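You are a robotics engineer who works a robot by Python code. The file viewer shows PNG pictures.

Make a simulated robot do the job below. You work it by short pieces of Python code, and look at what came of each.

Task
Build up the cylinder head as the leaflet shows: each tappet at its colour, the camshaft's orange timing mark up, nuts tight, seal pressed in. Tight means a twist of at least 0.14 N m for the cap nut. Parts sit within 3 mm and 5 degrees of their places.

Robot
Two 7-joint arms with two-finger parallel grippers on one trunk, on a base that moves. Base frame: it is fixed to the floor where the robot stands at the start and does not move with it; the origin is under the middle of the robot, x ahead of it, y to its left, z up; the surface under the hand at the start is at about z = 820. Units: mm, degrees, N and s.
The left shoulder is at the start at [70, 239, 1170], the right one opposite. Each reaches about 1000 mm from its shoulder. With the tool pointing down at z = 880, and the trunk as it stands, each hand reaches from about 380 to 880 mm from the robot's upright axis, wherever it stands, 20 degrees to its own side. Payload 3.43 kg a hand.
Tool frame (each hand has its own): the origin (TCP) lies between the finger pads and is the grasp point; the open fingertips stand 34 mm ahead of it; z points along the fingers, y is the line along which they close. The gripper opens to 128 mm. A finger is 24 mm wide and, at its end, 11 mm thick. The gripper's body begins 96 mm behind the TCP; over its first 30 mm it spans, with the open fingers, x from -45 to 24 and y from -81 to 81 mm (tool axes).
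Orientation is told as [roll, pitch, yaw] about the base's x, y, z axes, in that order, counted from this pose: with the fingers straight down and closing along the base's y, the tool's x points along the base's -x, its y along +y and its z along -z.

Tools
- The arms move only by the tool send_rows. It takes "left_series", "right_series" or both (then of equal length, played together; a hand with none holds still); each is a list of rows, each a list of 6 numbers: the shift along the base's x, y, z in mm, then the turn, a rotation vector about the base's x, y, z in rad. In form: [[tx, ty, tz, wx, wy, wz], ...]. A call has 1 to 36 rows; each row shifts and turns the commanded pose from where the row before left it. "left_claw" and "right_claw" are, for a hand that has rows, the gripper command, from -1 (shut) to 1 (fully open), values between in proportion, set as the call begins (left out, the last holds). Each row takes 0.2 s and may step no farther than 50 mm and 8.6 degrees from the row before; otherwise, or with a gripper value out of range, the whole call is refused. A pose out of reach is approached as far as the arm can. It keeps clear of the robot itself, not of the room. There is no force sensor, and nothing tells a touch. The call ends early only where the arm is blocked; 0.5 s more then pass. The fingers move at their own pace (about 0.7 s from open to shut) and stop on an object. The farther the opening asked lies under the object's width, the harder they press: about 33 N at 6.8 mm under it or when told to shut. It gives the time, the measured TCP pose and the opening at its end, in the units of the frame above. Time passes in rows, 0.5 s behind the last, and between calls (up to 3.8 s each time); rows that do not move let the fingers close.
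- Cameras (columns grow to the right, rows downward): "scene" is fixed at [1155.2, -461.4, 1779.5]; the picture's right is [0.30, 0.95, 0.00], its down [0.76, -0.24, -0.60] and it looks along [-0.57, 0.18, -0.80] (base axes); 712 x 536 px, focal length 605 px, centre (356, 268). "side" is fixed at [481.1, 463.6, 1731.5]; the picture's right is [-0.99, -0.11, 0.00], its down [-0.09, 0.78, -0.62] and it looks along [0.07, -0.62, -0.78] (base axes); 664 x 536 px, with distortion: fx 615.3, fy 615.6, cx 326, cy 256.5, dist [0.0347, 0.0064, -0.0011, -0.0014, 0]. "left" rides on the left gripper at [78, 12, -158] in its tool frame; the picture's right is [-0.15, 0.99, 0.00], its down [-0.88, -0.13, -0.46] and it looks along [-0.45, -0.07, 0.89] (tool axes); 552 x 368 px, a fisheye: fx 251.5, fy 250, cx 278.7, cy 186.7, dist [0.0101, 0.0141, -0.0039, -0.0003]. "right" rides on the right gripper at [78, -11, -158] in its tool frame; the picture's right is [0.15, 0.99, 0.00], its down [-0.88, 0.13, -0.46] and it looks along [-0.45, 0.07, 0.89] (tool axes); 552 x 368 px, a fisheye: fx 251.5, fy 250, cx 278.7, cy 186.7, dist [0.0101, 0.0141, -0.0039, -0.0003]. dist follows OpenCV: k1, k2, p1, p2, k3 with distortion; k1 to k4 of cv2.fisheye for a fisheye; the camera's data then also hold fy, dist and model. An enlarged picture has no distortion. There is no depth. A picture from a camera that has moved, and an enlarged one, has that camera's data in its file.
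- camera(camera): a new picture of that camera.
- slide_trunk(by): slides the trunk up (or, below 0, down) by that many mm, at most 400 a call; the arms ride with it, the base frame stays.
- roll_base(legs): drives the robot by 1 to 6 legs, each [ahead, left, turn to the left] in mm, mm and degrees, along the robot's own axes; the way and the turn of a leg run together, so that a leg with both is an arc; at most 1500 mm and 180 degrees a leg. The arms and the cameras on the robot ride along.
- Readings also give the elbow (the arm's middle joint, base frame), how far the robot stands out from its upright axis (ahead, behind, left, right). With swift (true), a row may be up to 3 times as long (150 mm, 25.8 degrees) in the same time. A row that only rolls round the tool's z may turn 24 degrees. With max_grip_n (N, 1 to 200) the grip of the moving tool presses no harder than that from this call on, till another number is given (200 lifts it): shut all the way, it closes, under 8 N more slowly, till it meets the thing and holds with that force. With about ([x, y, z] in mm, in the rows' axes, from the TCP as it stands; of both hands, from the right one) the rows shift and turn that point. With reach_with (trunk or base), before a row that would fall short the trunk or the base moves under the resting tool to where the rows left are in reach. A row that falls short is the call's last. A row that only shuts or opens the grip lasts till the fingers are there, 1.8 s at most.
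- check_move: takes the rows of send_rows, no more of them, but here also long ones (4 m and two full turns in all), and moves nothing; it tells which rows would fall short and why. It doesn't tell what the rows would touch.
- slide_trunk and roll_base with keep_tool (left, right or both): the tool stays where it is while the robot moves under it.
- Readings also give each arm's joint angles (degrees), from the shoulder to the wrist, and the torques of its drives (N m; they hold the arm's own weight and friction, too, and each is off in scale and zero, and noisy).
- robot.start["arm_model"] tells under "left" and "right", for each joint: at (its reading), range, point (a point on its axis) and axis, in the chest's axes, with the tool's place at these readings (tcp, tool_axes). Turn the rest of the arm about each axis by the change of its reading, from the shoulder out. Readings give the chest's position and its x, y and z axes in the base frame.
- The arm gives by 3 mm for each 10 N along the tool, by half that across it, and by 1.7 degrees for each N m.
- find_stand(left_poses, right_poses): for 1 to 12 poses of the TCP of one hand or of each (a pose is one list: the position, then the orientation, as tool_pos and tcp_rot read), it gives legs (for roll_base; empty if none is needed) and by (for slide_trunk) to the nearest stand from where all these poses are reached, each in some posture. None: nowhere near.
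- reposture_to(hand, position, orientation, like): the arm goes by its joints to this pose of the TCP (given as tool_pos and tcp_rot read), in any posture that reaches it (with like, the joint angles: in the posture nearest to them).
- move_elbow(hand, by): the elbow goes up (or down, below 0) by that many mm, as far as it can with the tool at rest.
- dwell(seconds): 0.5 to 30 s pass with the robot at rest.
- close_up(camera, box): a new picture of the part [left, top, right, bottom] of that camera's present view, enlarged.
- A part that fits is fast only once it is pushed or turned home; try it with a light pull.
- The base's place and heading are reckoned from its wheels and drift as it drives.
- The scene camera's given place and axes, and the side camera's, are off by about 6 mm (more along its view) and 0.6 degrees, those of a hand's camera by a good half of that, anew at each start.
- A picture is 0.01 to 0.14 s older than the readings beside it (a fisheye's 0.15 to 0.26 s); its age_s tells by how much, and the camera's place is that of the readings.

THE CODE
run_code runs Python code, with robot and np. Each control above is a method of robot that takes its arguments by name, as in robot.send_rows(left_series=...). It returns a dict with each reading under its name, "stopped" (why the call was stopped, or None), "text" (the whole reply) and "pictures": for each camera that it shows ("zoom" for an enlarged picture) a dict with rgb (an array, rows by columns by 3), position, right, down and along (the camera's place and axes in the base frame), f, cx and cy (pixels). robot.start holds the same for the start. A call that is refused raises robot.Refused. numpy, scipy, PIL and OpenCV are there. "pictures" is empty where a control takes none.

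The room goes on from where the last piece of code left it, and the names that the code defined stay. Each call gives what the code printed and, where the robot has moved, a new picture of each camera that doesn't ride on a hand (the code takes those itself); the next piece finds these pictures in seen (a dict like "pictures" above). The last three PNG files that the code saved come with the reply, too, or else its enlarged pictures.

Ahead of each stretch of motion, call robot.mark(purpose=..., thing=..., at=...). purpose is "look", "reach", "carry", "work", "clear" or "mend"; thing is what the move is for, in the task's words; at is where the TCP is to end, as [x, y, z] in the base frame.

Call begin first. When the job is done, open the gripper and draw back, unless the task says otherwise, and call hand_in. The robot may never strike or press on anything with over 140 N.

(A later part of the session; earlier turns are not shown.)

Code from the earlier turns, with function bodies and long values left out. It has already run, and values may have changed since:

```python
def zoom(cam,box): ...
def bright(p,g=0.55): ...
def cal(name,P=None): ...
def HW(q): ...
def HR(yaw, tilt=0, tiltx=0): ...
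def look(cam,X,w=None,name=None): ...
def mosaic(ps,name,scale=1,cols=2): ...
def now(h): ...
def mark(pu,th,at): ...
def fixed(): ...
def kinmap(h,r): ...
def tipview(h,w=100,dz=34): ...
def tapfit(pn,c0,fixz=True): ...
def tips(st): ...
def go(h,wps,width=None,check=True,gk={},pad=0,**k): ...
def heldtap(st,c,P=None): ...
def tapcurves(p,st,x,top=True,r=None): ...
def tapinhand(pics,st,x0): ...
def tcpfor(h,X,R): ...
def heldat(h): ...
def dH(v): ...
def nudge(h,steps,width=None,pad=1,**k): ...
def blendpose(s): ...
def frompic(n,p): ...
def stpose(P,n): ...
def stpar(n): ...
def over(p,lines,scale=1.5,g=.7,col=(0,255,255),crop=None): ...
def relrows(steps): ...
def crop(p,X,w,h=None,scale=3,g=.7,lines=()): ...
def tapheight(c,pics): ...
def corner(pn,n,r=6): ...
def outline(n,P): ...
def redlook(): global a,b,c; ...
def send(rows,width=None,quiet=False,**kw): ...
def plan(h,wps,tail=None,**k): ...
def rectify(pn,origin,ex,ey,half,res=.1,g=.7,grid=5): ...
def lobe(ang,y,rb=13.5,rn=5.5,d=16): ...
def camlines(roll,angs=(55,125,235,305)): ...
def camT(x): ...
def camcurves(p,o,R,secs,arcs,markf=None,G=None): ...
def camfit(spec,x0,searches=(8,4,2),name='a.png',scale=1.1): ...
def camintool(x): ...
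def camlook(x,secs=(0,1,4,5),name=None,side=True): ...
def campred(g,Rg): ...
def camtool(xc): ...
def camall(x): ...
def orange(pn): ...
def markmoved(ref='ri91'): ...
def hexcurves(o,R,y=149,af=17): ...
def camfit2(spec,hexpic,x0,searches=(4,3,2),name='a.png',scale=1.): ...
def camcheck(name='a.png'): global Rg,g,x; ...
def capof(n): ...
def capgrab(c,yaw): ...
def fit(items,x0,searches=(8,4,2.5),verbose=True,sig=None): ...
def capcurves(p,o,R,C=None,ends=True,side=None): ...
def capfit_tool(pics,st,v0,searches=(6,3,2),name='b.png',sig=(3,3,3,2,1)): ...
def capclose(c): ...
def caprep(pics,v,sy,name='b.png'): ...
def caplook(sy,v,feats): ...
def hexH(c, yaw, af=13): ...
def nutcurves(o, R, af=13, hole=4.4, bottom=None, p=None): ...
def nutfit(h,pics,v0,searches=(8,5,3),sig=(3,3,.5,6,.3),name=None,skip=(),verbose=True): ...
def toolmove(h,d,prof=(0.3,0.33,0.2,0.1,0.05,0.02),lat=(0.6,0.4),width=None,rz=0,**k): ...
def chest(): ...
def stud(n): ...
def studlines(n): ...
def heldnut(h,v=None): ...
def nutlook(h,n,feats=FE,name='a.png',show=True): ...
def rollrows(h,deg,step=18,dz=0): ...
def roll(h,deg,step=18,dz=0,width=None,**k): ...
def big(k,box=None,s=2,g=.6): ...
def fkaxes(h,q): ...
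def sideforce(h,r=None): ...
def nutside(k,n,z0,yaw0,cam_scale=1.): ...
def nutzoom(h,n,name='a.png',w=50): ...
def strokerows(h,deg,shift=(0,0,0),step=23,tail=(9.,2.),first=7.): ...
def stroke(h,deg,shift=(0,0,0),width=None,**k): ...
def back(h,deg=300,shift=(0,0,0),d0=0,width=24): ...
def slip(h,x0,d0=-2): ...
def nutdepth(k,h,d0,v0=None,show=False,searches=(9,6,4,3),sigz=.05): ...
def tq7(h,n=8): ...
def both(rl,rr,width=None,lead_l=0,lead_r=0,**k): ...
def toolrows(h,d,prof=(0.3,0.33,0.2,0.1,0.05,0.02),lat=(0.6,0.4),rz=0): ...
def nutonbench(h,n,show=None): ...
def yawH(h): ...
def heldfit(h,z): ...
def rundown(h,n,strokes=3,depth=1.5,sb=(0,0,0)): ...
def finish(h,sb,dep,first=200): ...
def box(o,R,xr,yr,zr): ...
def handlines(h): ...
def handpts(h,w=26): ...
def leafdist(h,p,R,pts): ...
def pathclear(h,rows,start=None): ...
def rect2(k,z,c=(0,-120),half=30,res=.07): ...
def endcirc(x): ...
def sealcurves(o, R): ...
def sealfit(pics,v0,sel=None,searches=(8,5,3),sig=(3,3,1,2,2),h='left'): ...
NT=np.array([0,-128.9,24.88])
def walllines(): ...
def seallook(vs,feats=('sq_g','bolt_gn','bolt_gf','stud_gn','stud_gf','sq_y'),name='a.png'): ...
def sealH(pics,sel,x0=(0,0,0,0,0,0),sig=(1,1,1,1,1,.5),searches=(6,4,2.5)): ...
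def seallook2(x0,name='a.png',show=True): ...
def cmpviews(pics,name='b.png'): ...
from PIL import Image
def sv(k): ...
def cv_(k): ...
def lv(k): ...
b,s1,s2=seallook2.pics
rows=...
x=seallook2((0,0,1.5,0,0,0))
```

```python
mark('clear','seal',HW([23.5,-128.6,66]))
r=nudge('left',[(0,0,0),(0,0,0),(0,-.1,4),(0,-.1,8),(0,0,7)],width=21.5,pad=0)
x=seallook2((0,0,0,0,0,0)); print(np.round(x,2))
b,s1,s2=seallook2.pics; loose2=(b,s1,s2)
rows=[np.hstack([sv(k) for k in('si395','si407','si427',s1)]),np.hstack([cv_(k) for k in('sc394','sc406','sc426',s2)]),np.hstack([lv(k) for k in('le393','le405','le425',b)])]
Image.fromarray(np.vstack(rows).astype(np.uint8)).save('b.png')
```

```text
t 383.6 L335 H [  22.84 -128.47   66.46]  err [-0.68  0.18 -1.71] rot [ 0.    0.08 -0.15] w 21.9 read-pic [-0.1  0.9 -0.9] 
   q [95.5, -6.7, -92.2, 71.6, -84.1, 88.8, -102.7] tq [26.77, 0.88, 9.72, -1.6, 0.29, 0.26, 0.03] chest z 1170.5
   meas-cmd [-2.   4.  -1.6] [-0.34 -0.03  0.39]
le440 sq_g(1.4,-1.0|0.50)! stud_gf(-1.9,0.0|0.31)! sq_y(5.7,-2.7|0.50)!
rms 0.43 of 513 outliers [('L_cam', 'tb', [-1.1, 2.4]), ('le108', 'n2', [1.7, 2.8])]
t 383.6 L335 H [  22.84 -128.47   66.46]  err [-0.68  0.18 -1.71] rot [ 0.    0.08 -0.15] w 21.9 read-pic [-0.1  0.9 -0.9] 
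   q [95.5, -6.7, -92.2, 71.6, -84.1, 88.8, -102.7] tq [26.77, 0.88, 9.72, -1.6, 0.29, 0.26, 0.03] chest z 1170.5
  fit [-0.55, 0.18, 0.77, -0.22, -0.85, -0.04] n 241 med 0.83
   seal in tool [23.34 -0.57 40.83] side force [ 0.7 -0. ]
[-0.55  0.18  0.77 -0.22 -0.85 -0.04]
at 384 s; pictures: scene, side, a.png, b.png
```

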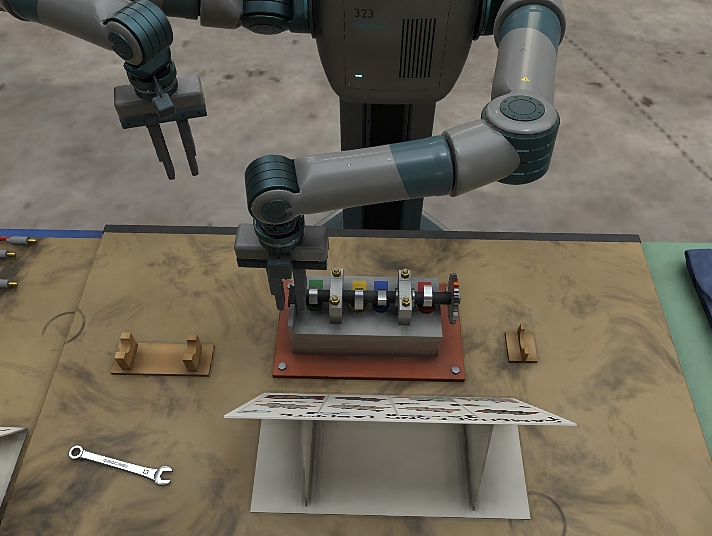

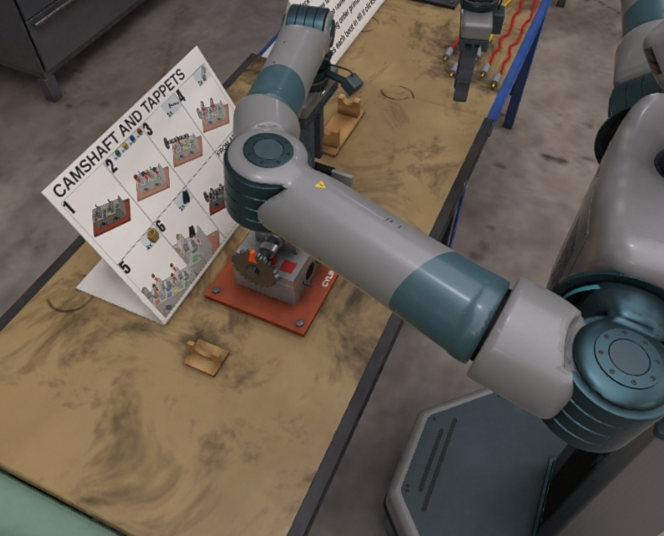

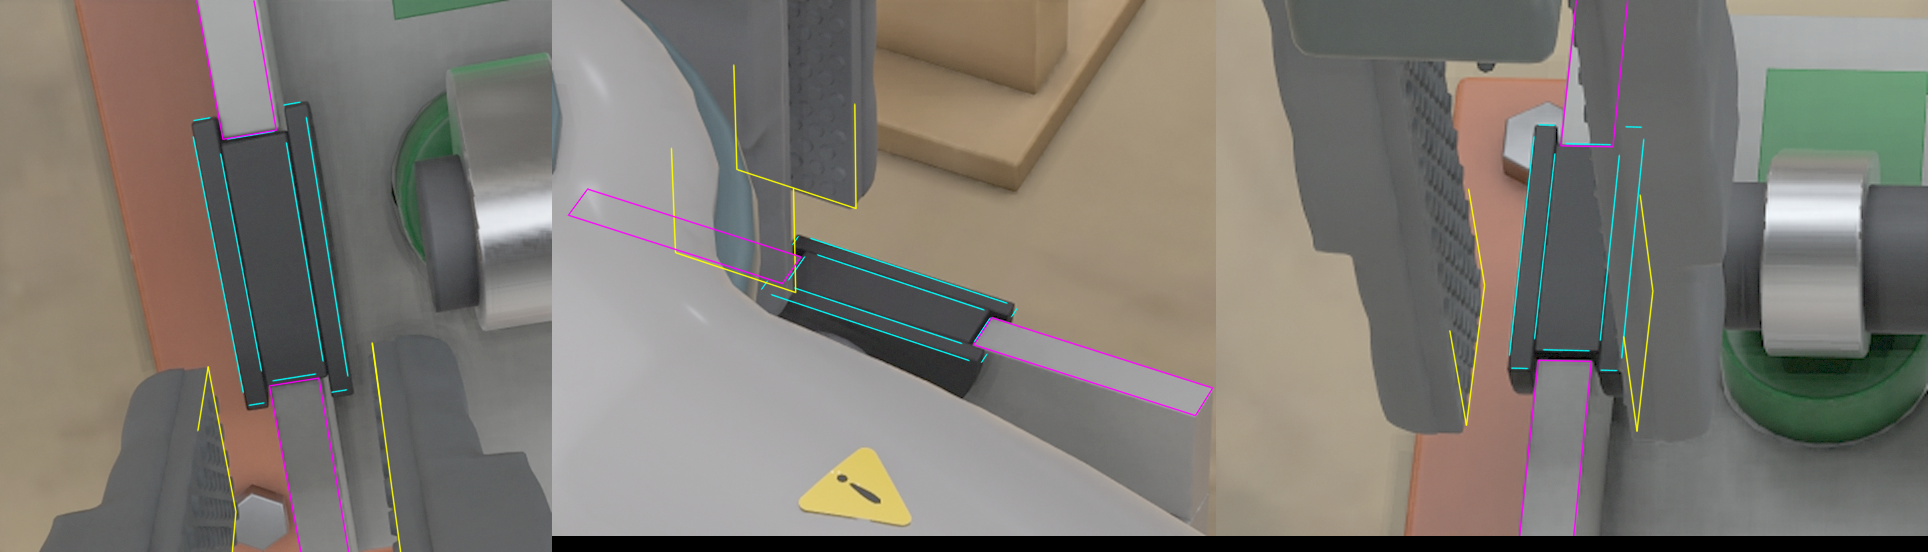

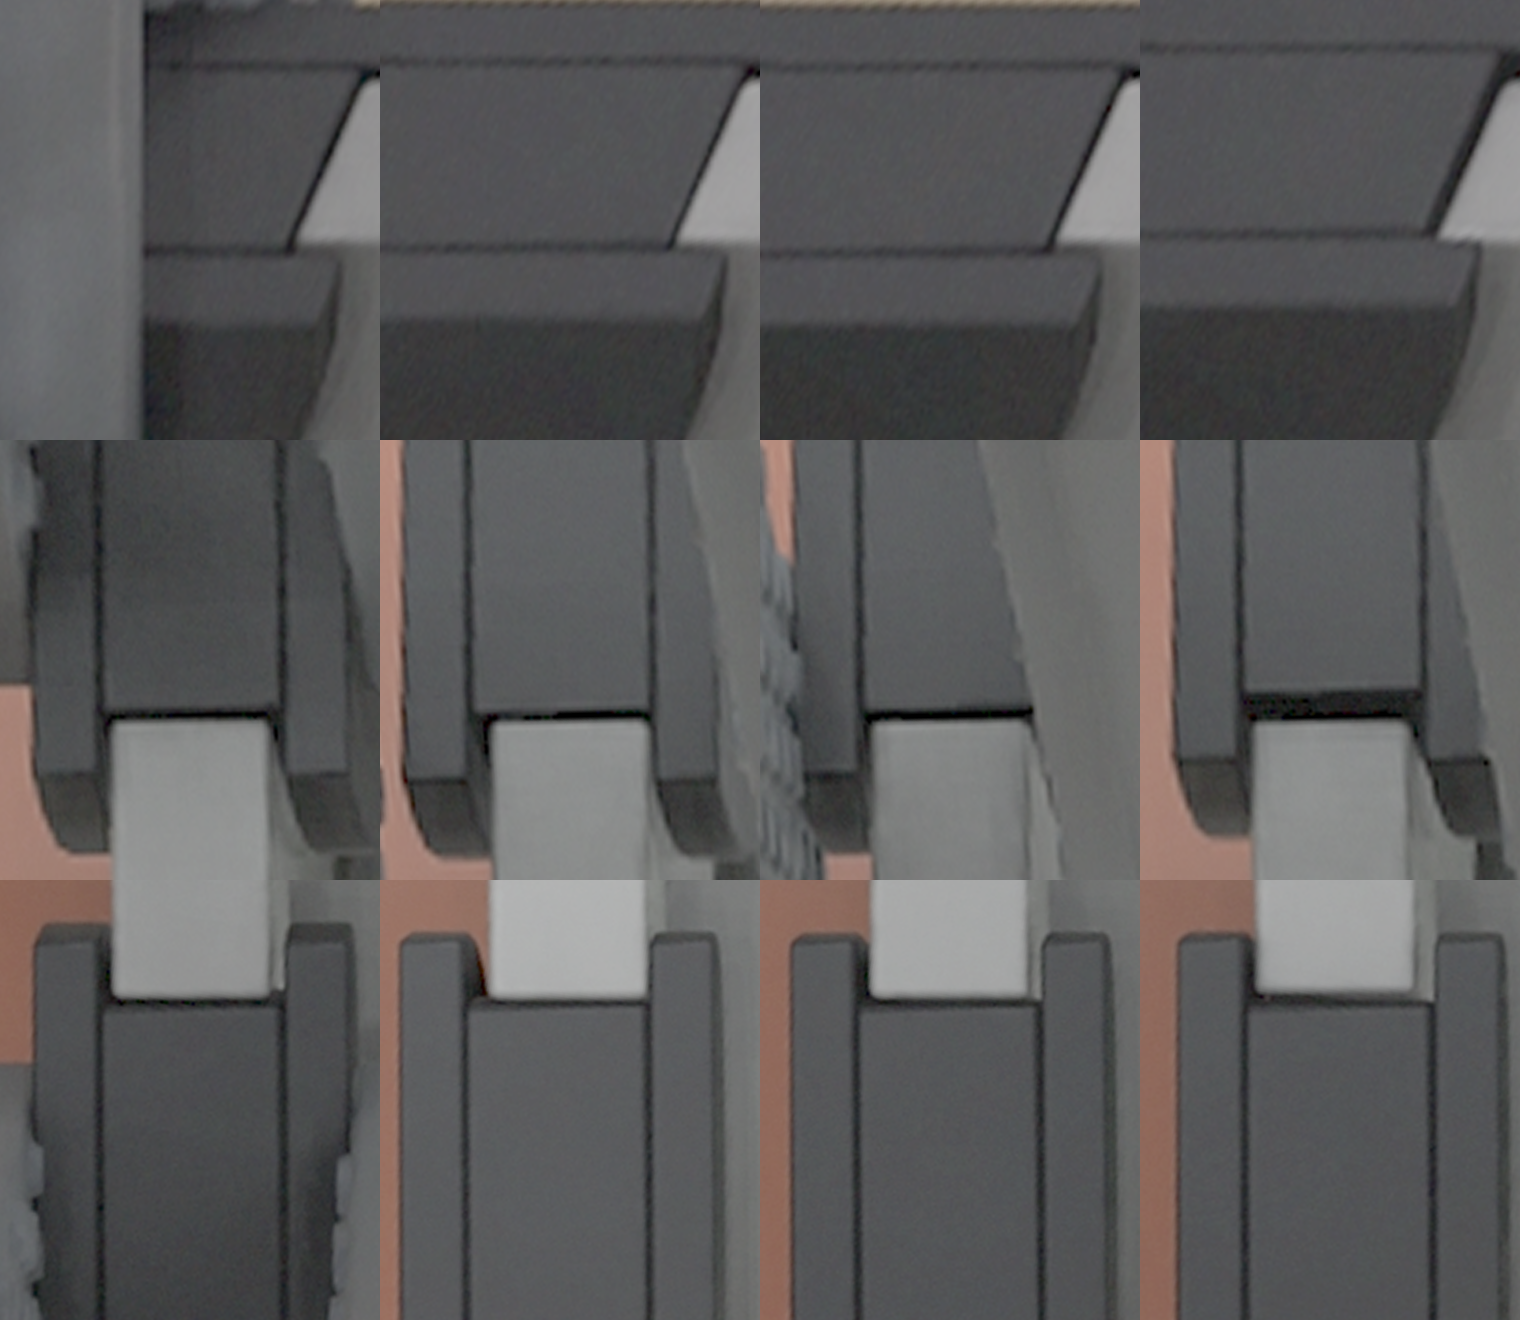

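```python
mark('work','seal',HW([-.3,-128.9,58.9]))
r=nudge('left',[(0,0,0),(-6,-.1,0),(-10,-.1,-.5),(-6,-.1,-1.5),(-1.5,0,-2.5),(0,0,-2.5),(0,0,-2.5),(0,0,-2.5),(0,0,-2.5),(0,0,-2.3),(0,0,-1.8)],width=0,pad=1)
x=seallook2((0,0,0,0,0,0)); print(np.round(x,2))
b,s1,s2=seallook2.pics; pressed2=(b,s1,s2)
rows=[np.hstack([sv(k) for k in('si395','si407',loose2[1],s1)]),np.hstack([cv_(k) for k in('sc394','sc406',loose2[2],s2)]),np.hstack([lv(k) for k in('le393','le405',loose2[0],b)])]
Image.fromarray(np.vstack(rows).astype(np.uint8)).save('b.png')
```

```text
t 386.4 L337 H [   0.46 -128.78   59.55]  err [ 1.13 -0.   11.69] rot [-0.02 -0.2   0.06] w 0.0 read-pic [-0.7  0.2  0.7] 
   q [95.0, -6.0, -92.4, 76.3, -84.6, 88.1, -98.7] tq [15.8, 0.52, 1.9, -1.38, 0.22, -0.01, -0.03] chest z 1172.8
   meas-cmd [-0.8  4.  10.1] [-0.36 -0.23  0.44]
le444 sq_g(2.0,0.1|1.00) stud_gf(2.5,1.0|0.78) sq_y(3.0,0.1|0.95)
rms 0.43 of 516 outliers [('L_cam', 'tb', [-1.1, 2.4]), ('le108', 'n2', [1.7, 2.8])]
   le444 3 rms 0.28
t 386.4 L337 H [   0.37 -129.48   59.01]  err [ 1.03 -0.73 11.15] rot [-0.08 -0.21  0.08] w 0.0 read-pic [-0.7  0.2  0.7] 
   q [95.0, -6.0, -92.4, 76.3, -84.6, 88.1, -98.7] tq [15.8, 0.52, 1.9, -1.38, 0.22, -0.01, -0.03] chest z 1172.8
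  fit [-0.48, -0.05, -0.57, 0.0, 2.14, -0.78] n 103 med 0.62
   seal in tool [ 0.95  0.6  34.7 ] side force [0.3 0.9]
[-0.48 -0.05 -0.57  0.    2.14 -0.78]
at 386 s; pictures: scene, side, a.png, b.png
```

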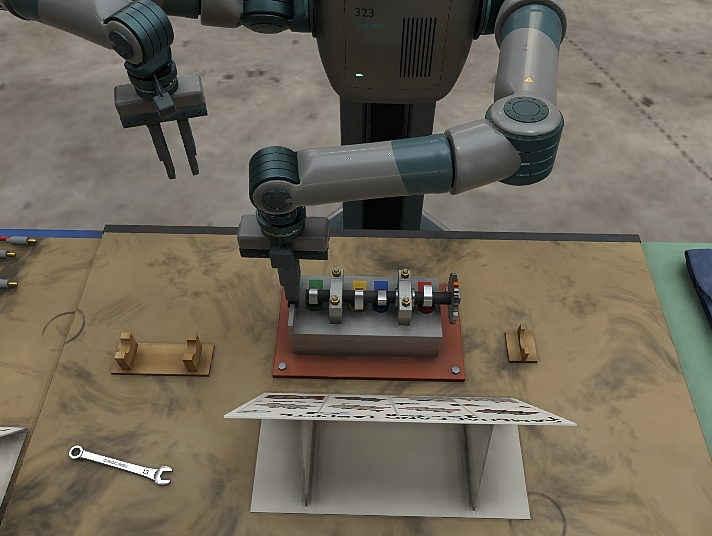

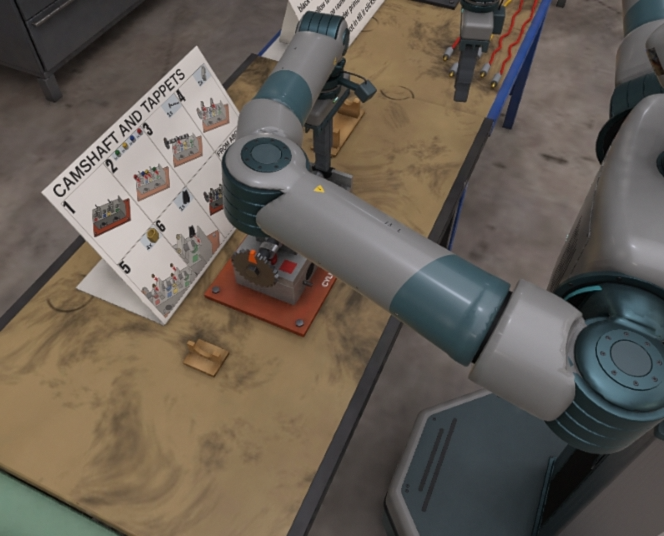

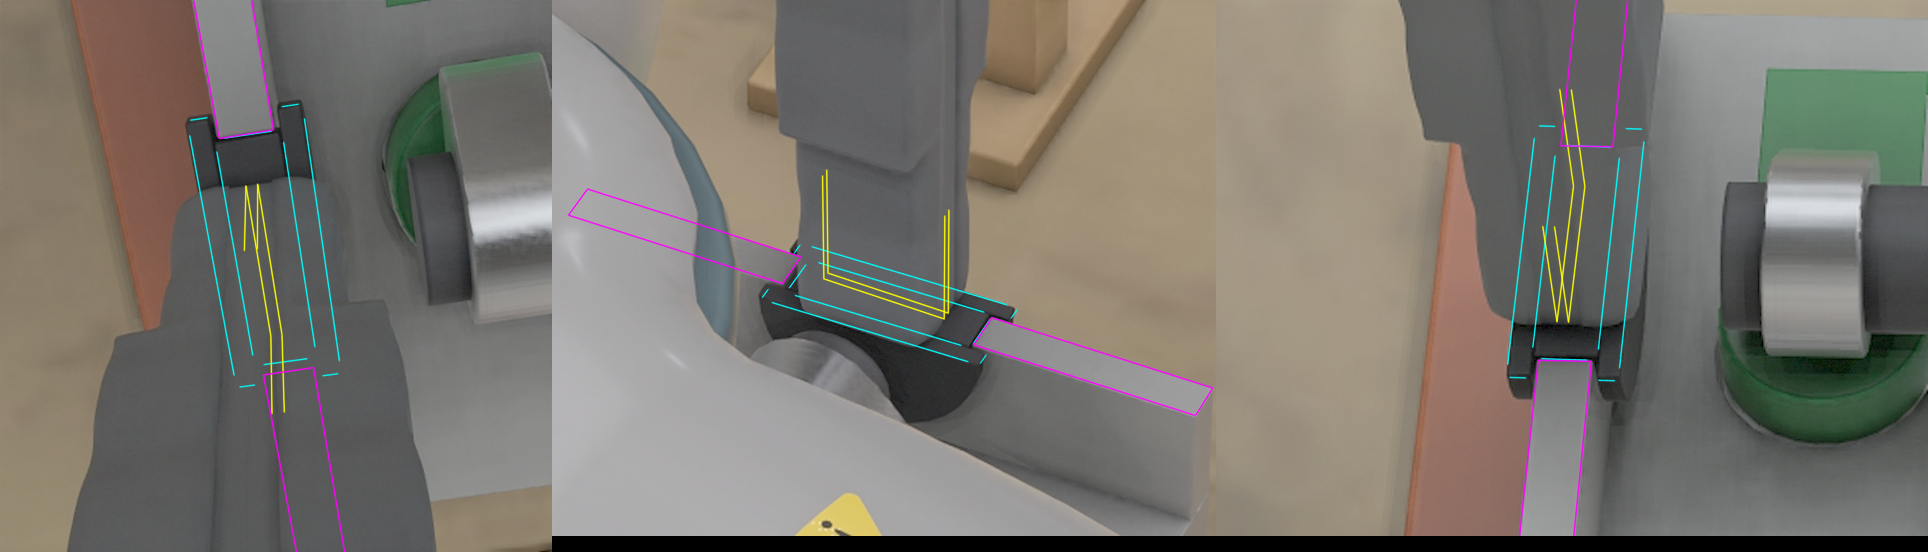

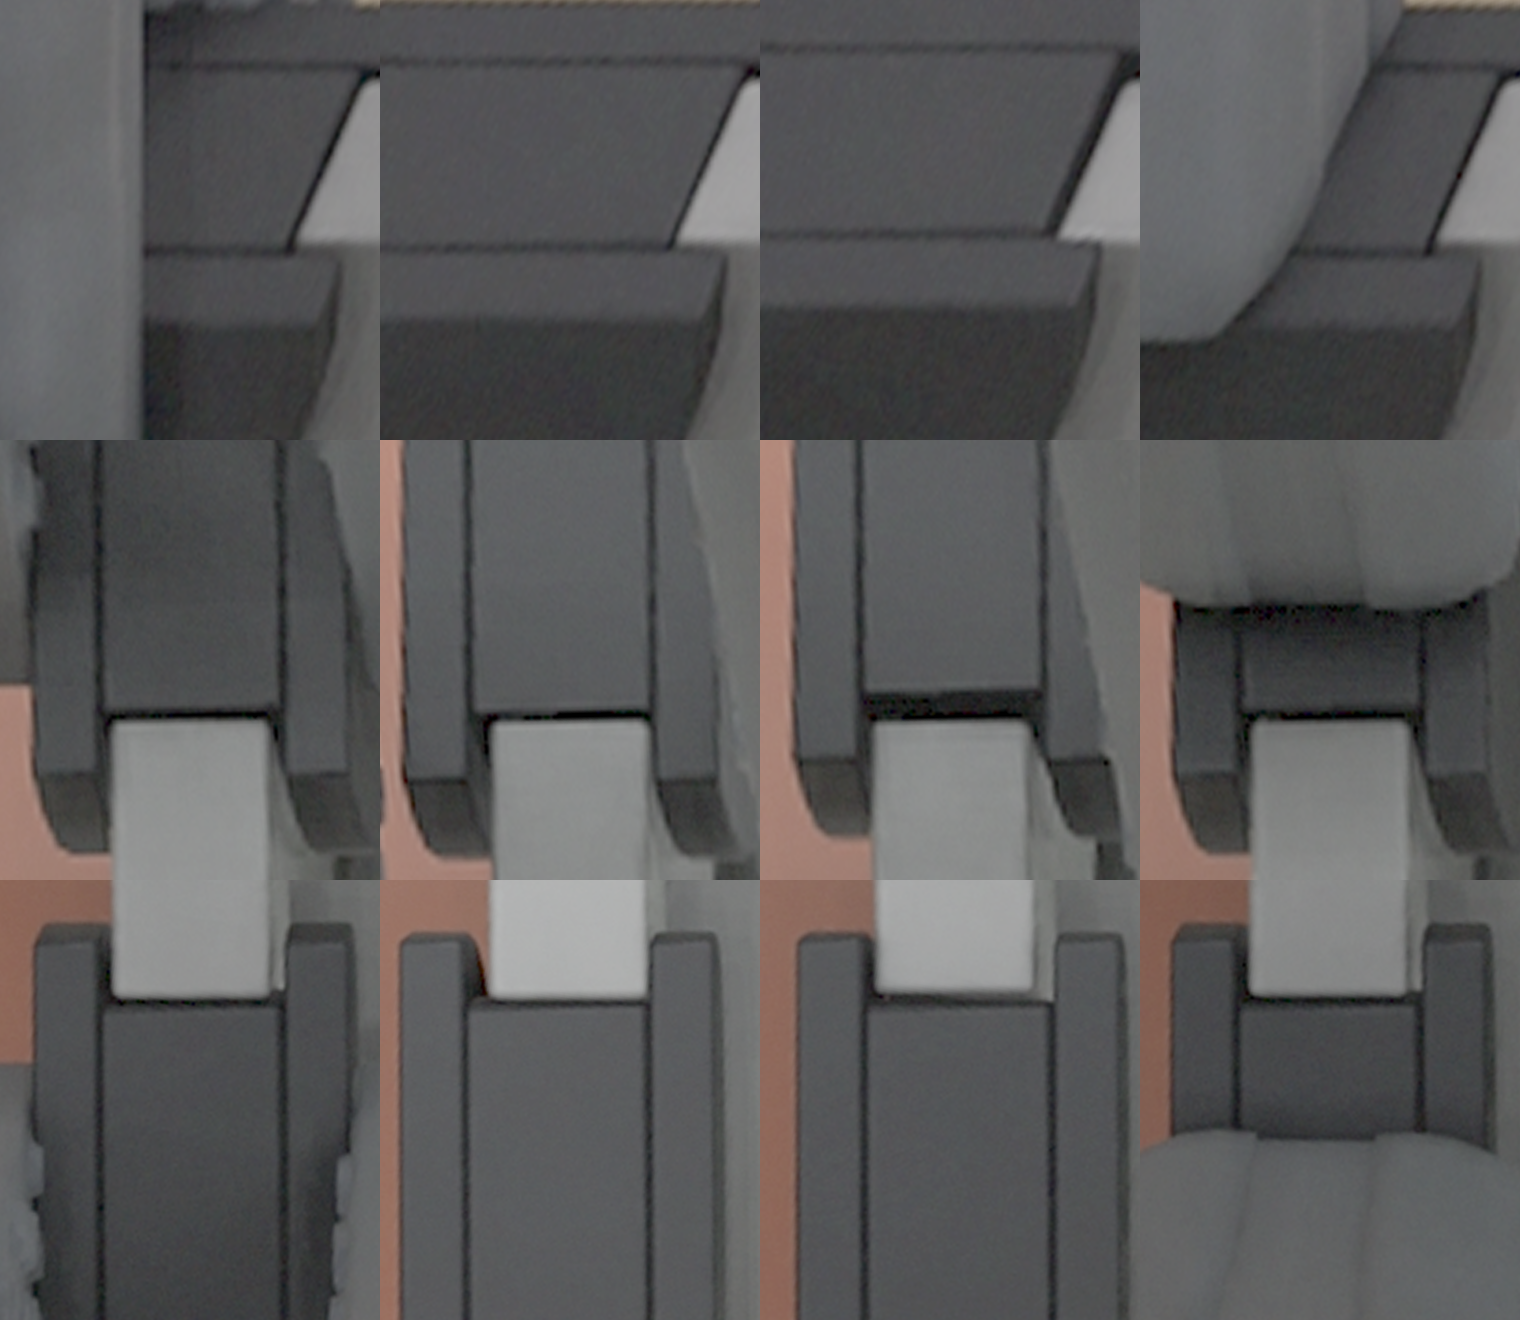

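```python
mark('clear','seal',HW([0,-128.9,92]))
r=nudge('left',[(0,0,3),(0,0,4),(0,0,5),(0,0,8),(0,0,12),(0,0,12)],pad=0)
x=seallook2((0,0,0,0,0,0)); print(np.round(x,2))
b,s1,s2=seallook2.pics; after2=(b,s1,s2)
rows=[np.hstack([sv(k) for k in('si395','si407',loose2[1],pressed2[1],s1)]),np.hstack([cv_(k) for k in('sc394','sc406',loose2[2],pressed2[2],s2)]),np.hstack([lv(k) for k in('le393','le405',loose2[0],pressed2[0],b)])]
Image.fromarray(np.vstack(rows).astype(np.uint8)).save('b.png')
```

```text
t 388.2 L339 H [  -1.13 -129.1    93.22]  err [-1.5   0.39 -9.78] rot [ 0.12  0.16 -0.07] w 0.0 read-pic [ 1.6 -0.3  0.6] 
   q [97.7, -5.8, -90.5, 76.6, -82.4, 90.4, -98.6] tq [26.22, 1.85, 10.28, -1.52, 0.18, 0.3, 0.18] chest z 1171.6
   meas-cmd [-2.4  3.7 -0.3] [-0.29 -0.09  0.4 ]
le448 sq_g(-0.7,1.2|0.55)! stud_gf(0.9,3.5|0.81) sq_y(1.8,0.6|0.95)
rms 0.44 of 518 outliers [('L_cam', 'tb', [-1.1, 2.4]), ('le108', 'n2', [1.7, 2.8]), ('le448', 'stud_gf', [0.5, -2.6])]
   le448 2 rms 1.48
t 388.2 L339 H [  -1.68 -129.24   92.28]  err [ -2.04   0.23 -10.71] rot [ 0.05  0.14 -0.06] w 0.0 read-pic [ 1.6 -0.3  0.6] 
   q [97.7, -5.8, -90.5, 76.6, -82.4, 90.4, -98.6] tq [26.22, 1.85, 10.28, -1.52, 0.18, 0.3, 0.18] chest z 1171.6
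  fit [-0.4, -0.28, -0.39, 0.0, -0.34, 0.28] n 163 med 0.53
   seal in tool [-1.25  0.18 67.79] side force [ 0.3 -0.3]
[-0.4  -0.28 -0.39  0.   -0.34  0.28]
at 388 s; pictures: scene, side, a.png, b.png
```

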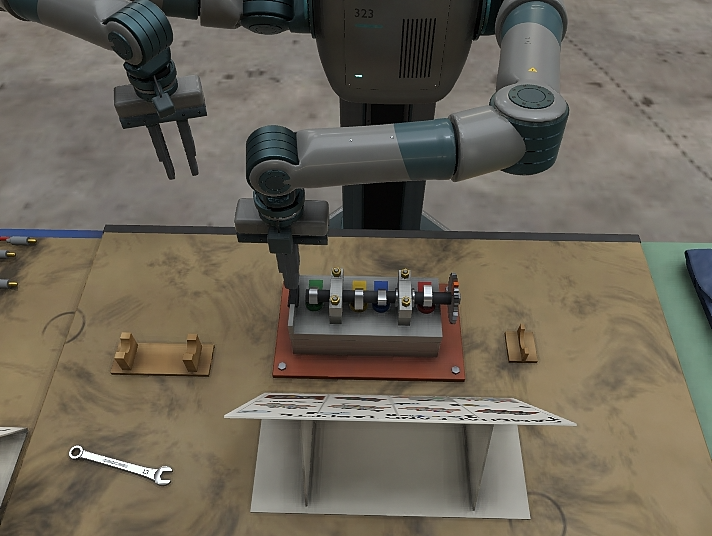

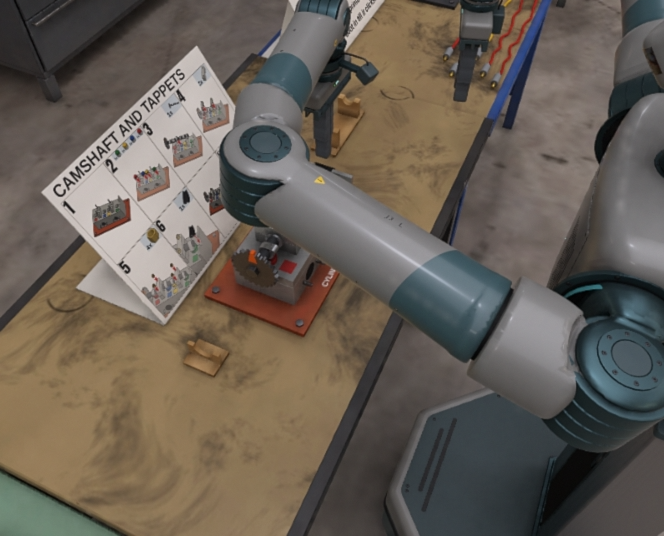

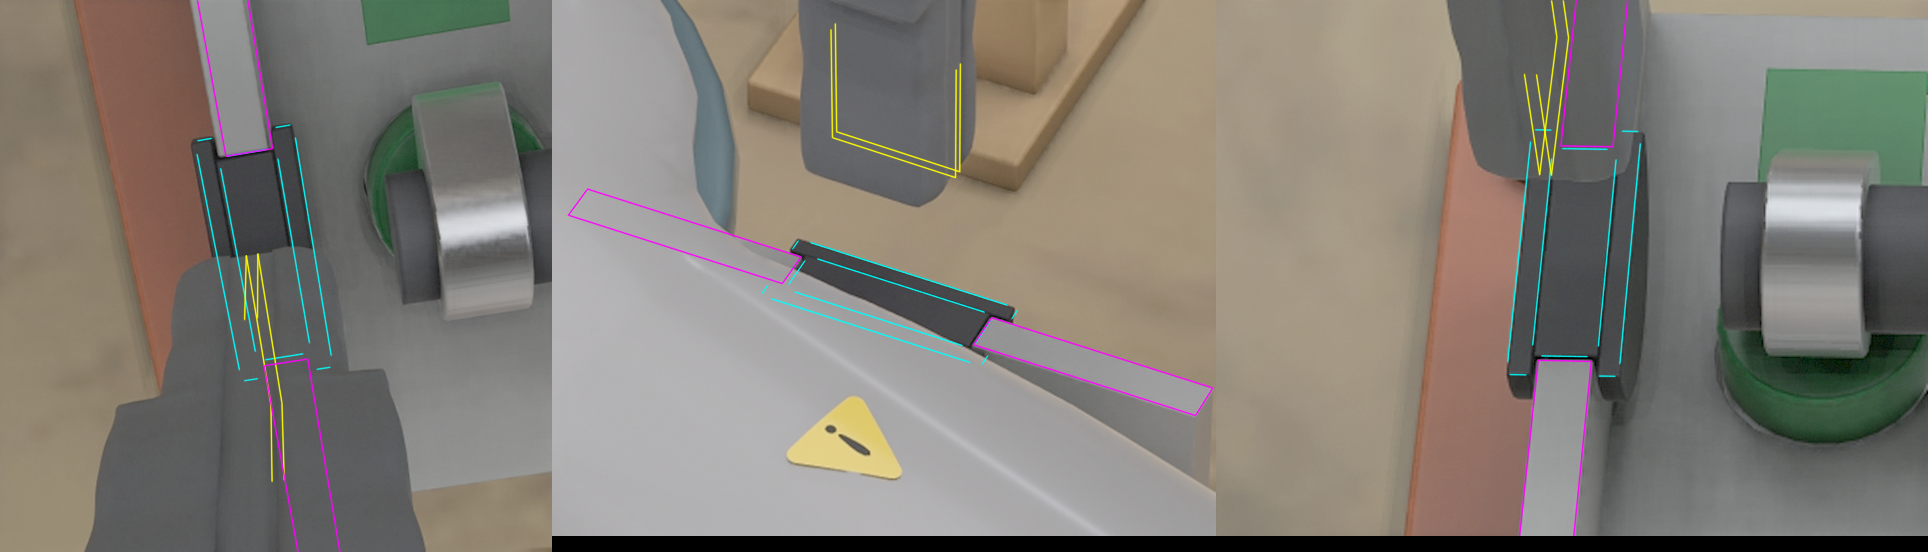

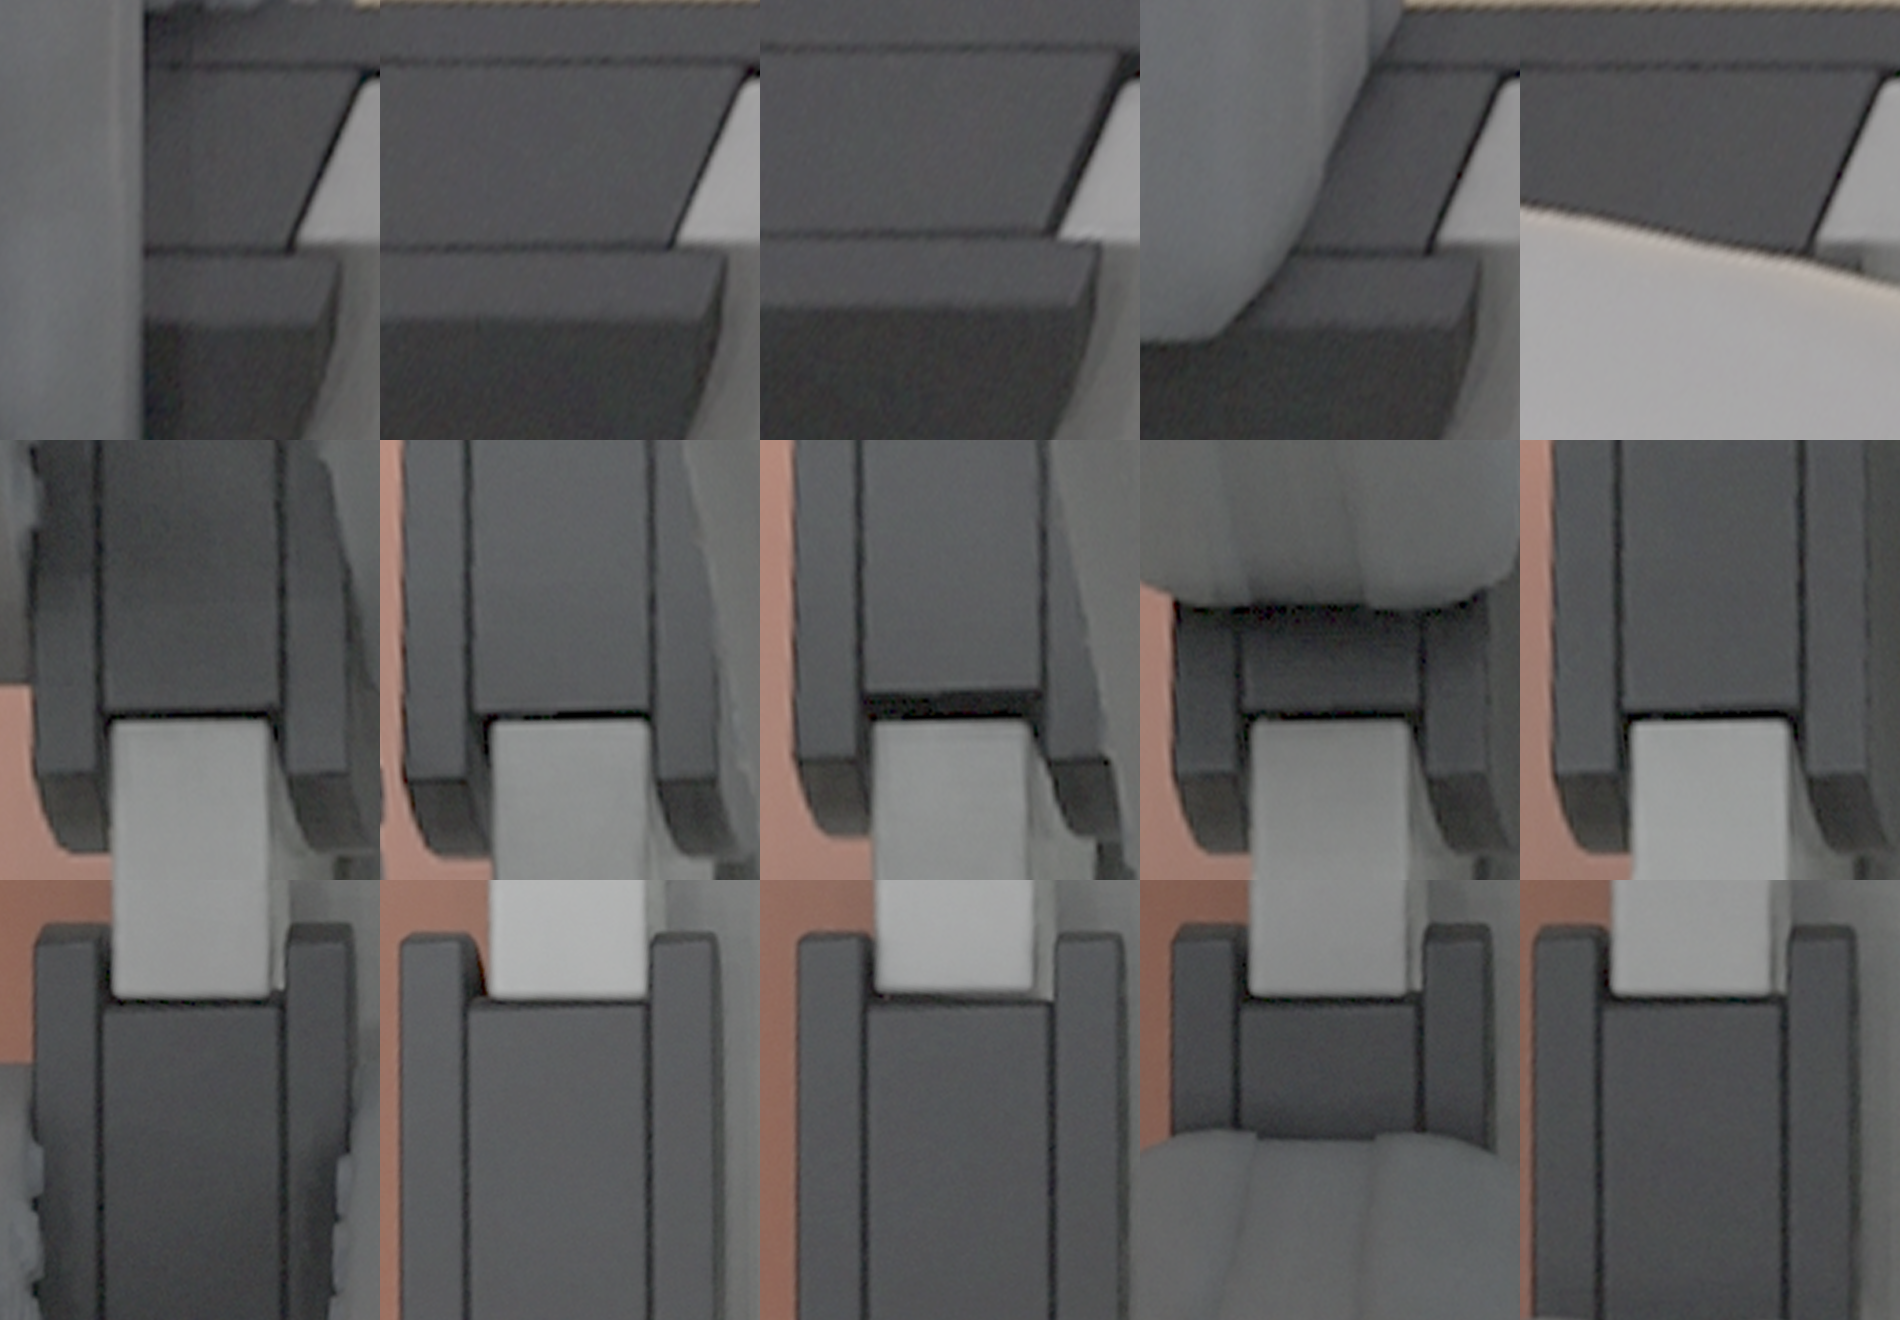

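```python
from scipy.ndimage import gaussian_filter1d as g1
def edge(v,lo,hi,sg):
    d=g1(v,3,order=1)*sg; i=lo+np.argmax(d[lo:hi]); a,b,c=d[i-1:i+2]; return (i+.5*(a-c)/(a-2*b+c))*.05
def dark(v,lo,hi):
    d=-g1(v,2.5); i=lo+np.argmax(d[lo:hi]); a,b,c=d[i-1:i+2]; return (i+.5*(a-c)/(a-2*b+c))*.05
for nm,k in (('held','sc394'),('loose','sc406'),('proud',loose2[2]),('pressed',pressed2[2]),('now',after2[2])):
    im=cv_(k).astype(float); g=im.mean(2); red=im[...,0]-im[...,2]
    print(nm.ljust(8),'outer flange edge Y %.2f'%edge(red[270:320].mean(0),10,60,-1),'groove Y %.2f'%dark(g[200:260].mean(0),75,115),'flange end %.2f'%edge(g[:,50:80].mean(1),305,350,-1),'flange bottom %.2f'%edge(red[:,70:90].mean(1),380,430,1),'wall Y %.2f X %.2f'%(edge(g[300:400].mean(0),100,125,1),edge(g[:,130:250].mean(1),270,295,1)))
for nm,k in (('held','si395'),('loose','si407'),('proud',loose2[1]),('pressed',pressed2[1]),('now',after2[1])):
    g=sv(k).astype(float).mean(2)
    print(nm.ljust(8),'side groove %.2f'%dark(g[:,270:330].mean(1),35,85))
```

```text
held     outer flange edge Y 1.70 groove Y 4.95 flange end 16.54 flange bottom 20.65 wall Y 5.57 X 13.97
loose    outer flange edge Y 1.24 groove Y 4.42 flange end 16.82 flange bottom 20.90 wall Y 5.61 X 14.01
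proud    outer flange edge Y 1.73 groove Y 4.99 flange end 15.78 flange bottom 19.82 wall Y 5.63 X 14.01
pressed  outer flange edge Y 1.69 groove Y 4.91 flange end 16.56 flange bottom 20.63 wall Y 5.54 X 14.01
now      outer flange edge Y 1.64 groove Y 4.92 flange end 16.58 flange bottom 20.64 wall Y 5.55 X 14.00
held     side groove 3.30
loose    side groove 3.05
proud    side groove 2.39
pressed  side groove 3.33
now      side groove 3.31
at 388 s; pictures: none, as the robot has not moved
```

```python
wps=[(HW([-5,-129,150]),HR(-.8),25),(HW([-150,230,165]),HR(15),0)]
rows=plan('left',wps,v=220); print(len(rows)); print(np.round(rows,2))
print(robot.check_move(left_series=rows)['text'])
print(HW([-150,230,165]))
```

```text
5
[[-2.1900e+00  1.6200e+00  4.0530e+01  0.0000e+00 -0.0000e+00  0.0000e+00]
 [-6.5300e+00  9.6810e+01  2.0960e+01  0.0000e+00 -0.0000e+00  7.0000e-02]
 [-8.4200e+00  1.4469e+02  5.6200e+00  0.0000e+00  0.0000e+00  1.0000e-01]
 [-6.3200e+00  1.0852e+02  4.2100e+00  0.0000e+00  0.0000e+00  8.0000e-02]
 [-2.1100e+00  3.6170e+01  1.4000e+00  0.0000e+00  0.0000e+00  3.0000e-02]]
every row is in reach
[ 555.7286524    -5.8301655  1070.58731926]
at 388 s; pictures: scene, side
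```

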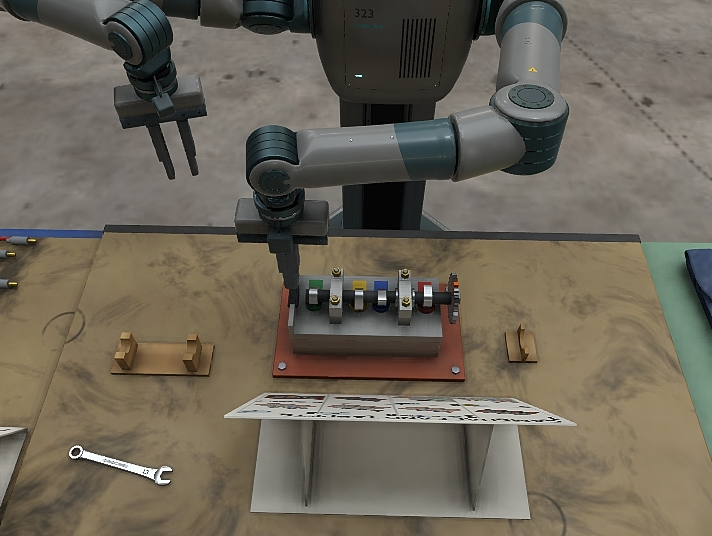

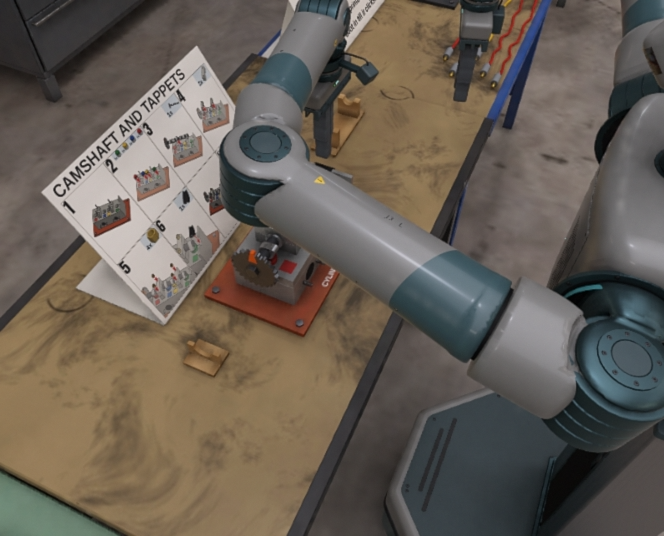

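```python
end=np.array([430,230,1075.])
wps=[(HW([-8,-129,150]),HR(-.8),25),(end,HR(19),0)]
rows=plan('left',wps,v=45); print(len(rows)); 
cl=pathclear('left',rows); print(cl)
c=robot.check_move(left_series=rows)['text']; print(c)
if 'every row is in reach' in c and cl[1]>20:
    mark('clear','cylinder head',end)
    r=send({'left':rows,'right':[[0.]*6]*len(rows)},{'left':70,'right':70})
```

```text
18
(array([179., 198., 224., 244., 264., 284., 303., 323., 343., 363., 383.,
       402., 422., 444., 469., 496., 518., 525.]), np.float64(175.59981305334583))
left hand would fall short: row 12, 13, 14, 15, 16, 17, 18 (row 12: joint 4 at its end (1 is at the shoulder); short by 9.0 mm and 0.0 degrees; the last pose is in reach with the trunk moved by -100.0 mm; with reach_with the robot looks for a place from which the rows are in reach)
at 388 s; pictures: scene, side
```

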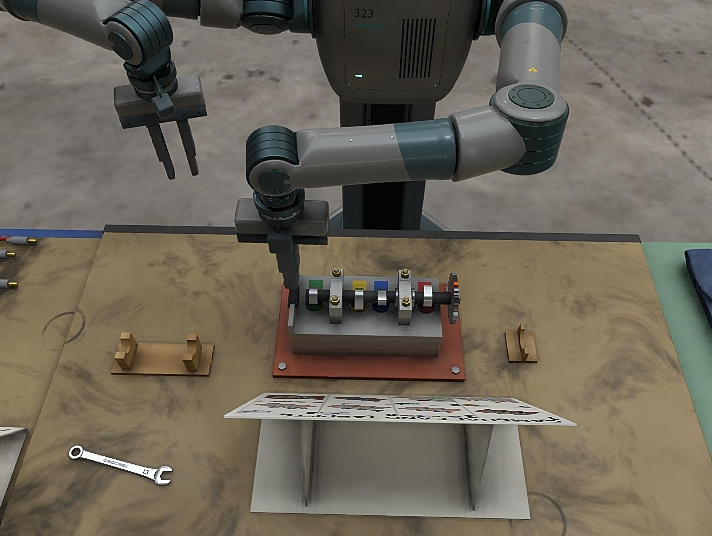

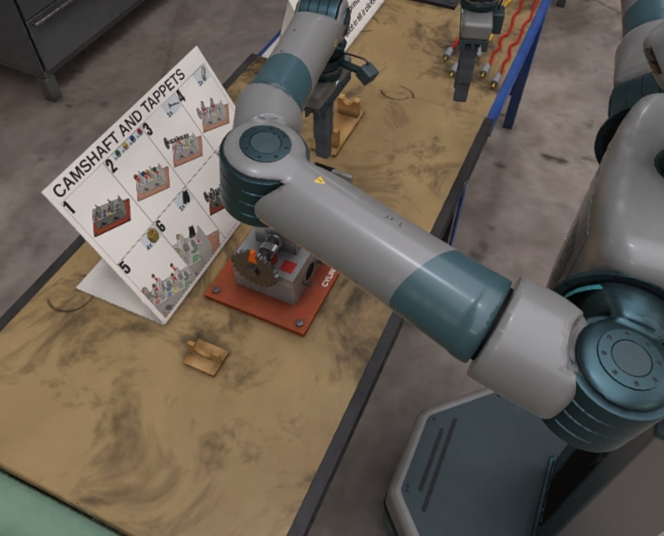

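```python
end=np.array([545,270,1050.])
wps=[(HW([-6,-129,145]),HR(-.8),25),(end,HR(19),0)]
rows=plan('left',wps,v=45); print(len(rows)); 
cl=pathclear('left',rows); print(cl)
c=robot.check_move(left_series=rows)['text']; print(c)
if 'every row is in reach' in c and cl[1]>20:
    mark('clear','cylinder head',end)
    r=send({'left':rows,'right':[[0.]*6]*len(rows)},{'left':70,'right':70})
```

```text
18
(array([179., 198., 217., 230., 244., 257., 271., 284., 298., 311., 325.,
       339., 356., 379., 404., 433., 456., 464.]), np.float64(175.56323879288985))
every row is in reach
t 393.0 L341 H [-246.34  487.17  144.91]  err [ 2.08 -0.73  0.49] rot [ 0.4  -0.15 -0.49] w 69.8 read-pic [ 1.2 -1.3 -0.3] 
   q [104.8, 91.1, -80.0, 138.0, -71.7, 106.7, -112.1] tq [6.98, -5.48, 7.55, -2.84, 0.22, 0.18, 0.08] chest z 1168.6
t 393.0 R342 H [-191.21 -328.39  149.89]  err [-1.15  1.69  0.03] rot [-0.06 -0.07  0.16] w 69.9 read-pic [ 0.6 -2.1  0. ] 
   q [138.1, 73.7, -120.6, 136.3, -70.1, 92.3, 43.7] tq [11.48, -12.57, 7.61, -2.26, -0.01, 0.07, 0.02] chest z 1168.6
   meas-cmd [-0.9  2.8 -1. ] [ 0.11 -0.29 -0.07]
   meas-cmd [-1.   0.5 -1.2] [-0.16  0.2   0.22]
at 393 s; pictures: scene, side
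```

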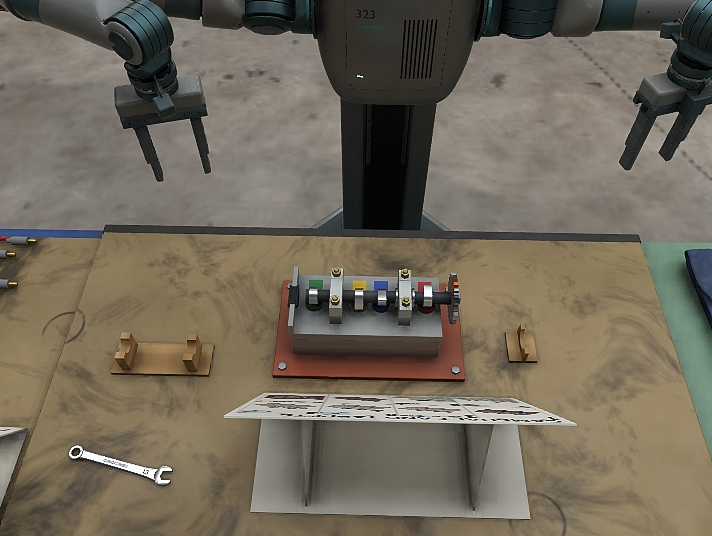

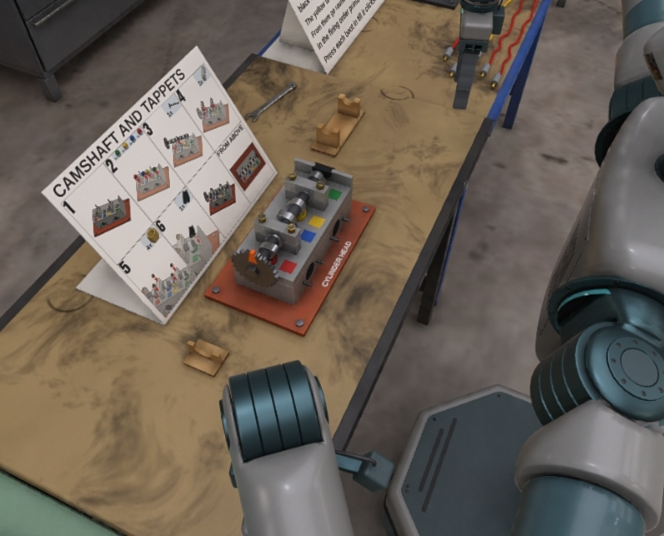

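```python
fixed()
f1=look('scene',HW([0,12,25]),200); f2=look('side',HW([0,0,15]),190); f3=look('side',HW([0,135,35]),90); f4=look('scene',HW([0,135,35]),90)
s2=look('scene',HW(NT+[8,0,8]),60); s1=look('side',HW(NT+[0,0,8]),60)
lf=zoom('side',[40,45,290,325])
mosaic([bright(cal(k),.8) for k in (f1,f2,f4,f3)],'a.png',cols=2)
Image.fromarray(np.rot90(lf['rgb'],0)).resize((lf['rgb'].shape[1]*2,lf['rgb'].shape[0]*2),Image.LANCZOS).save('b.png')
for nm,k in (('held','sc394'),('loose','sc406'),('now',s2)):
    im=cv_(k).astype(float); g=im.mean(2); red=im[...,0]-im[...,2]
    print(nm.ljust(8),'outer flange edge Y %.2f'%edge(red[270:320].mean(0),10,60,-1),'groove Y %.2f'%dark(g[200:260].mean(0),75,115),'flange end %.2f'%edge(g[:,50:80].mean(1),305,350,-1),'flange bottom %.2f'%edge(red[:,70:90].mean(1),380,430,1))
for nm,k in (('held','si395'),('loose','si407'),('now',s1)):
    print(nm.ljust(8),'side groove %.2f'%dark(sv(k).astype(float).mean(2)[:,270:330].mean(1),35,85))
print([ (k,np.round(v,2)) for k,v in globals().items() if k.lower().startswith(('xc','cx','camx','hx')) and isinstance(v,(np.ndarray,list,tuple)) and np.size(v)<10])
```

```text
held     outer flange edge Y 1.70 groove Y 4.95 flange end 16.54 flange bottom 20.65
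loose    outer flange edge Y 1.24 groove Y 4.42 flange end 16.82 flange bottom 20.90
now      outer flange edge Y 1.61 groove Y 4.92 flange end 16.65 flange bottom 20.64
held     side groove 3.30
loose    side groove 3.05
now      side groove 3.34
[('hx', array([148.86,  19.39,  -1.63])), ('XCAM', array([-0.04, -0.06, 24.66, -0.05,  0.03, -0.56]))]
at 393 s; pictures: a.png, b.png
```

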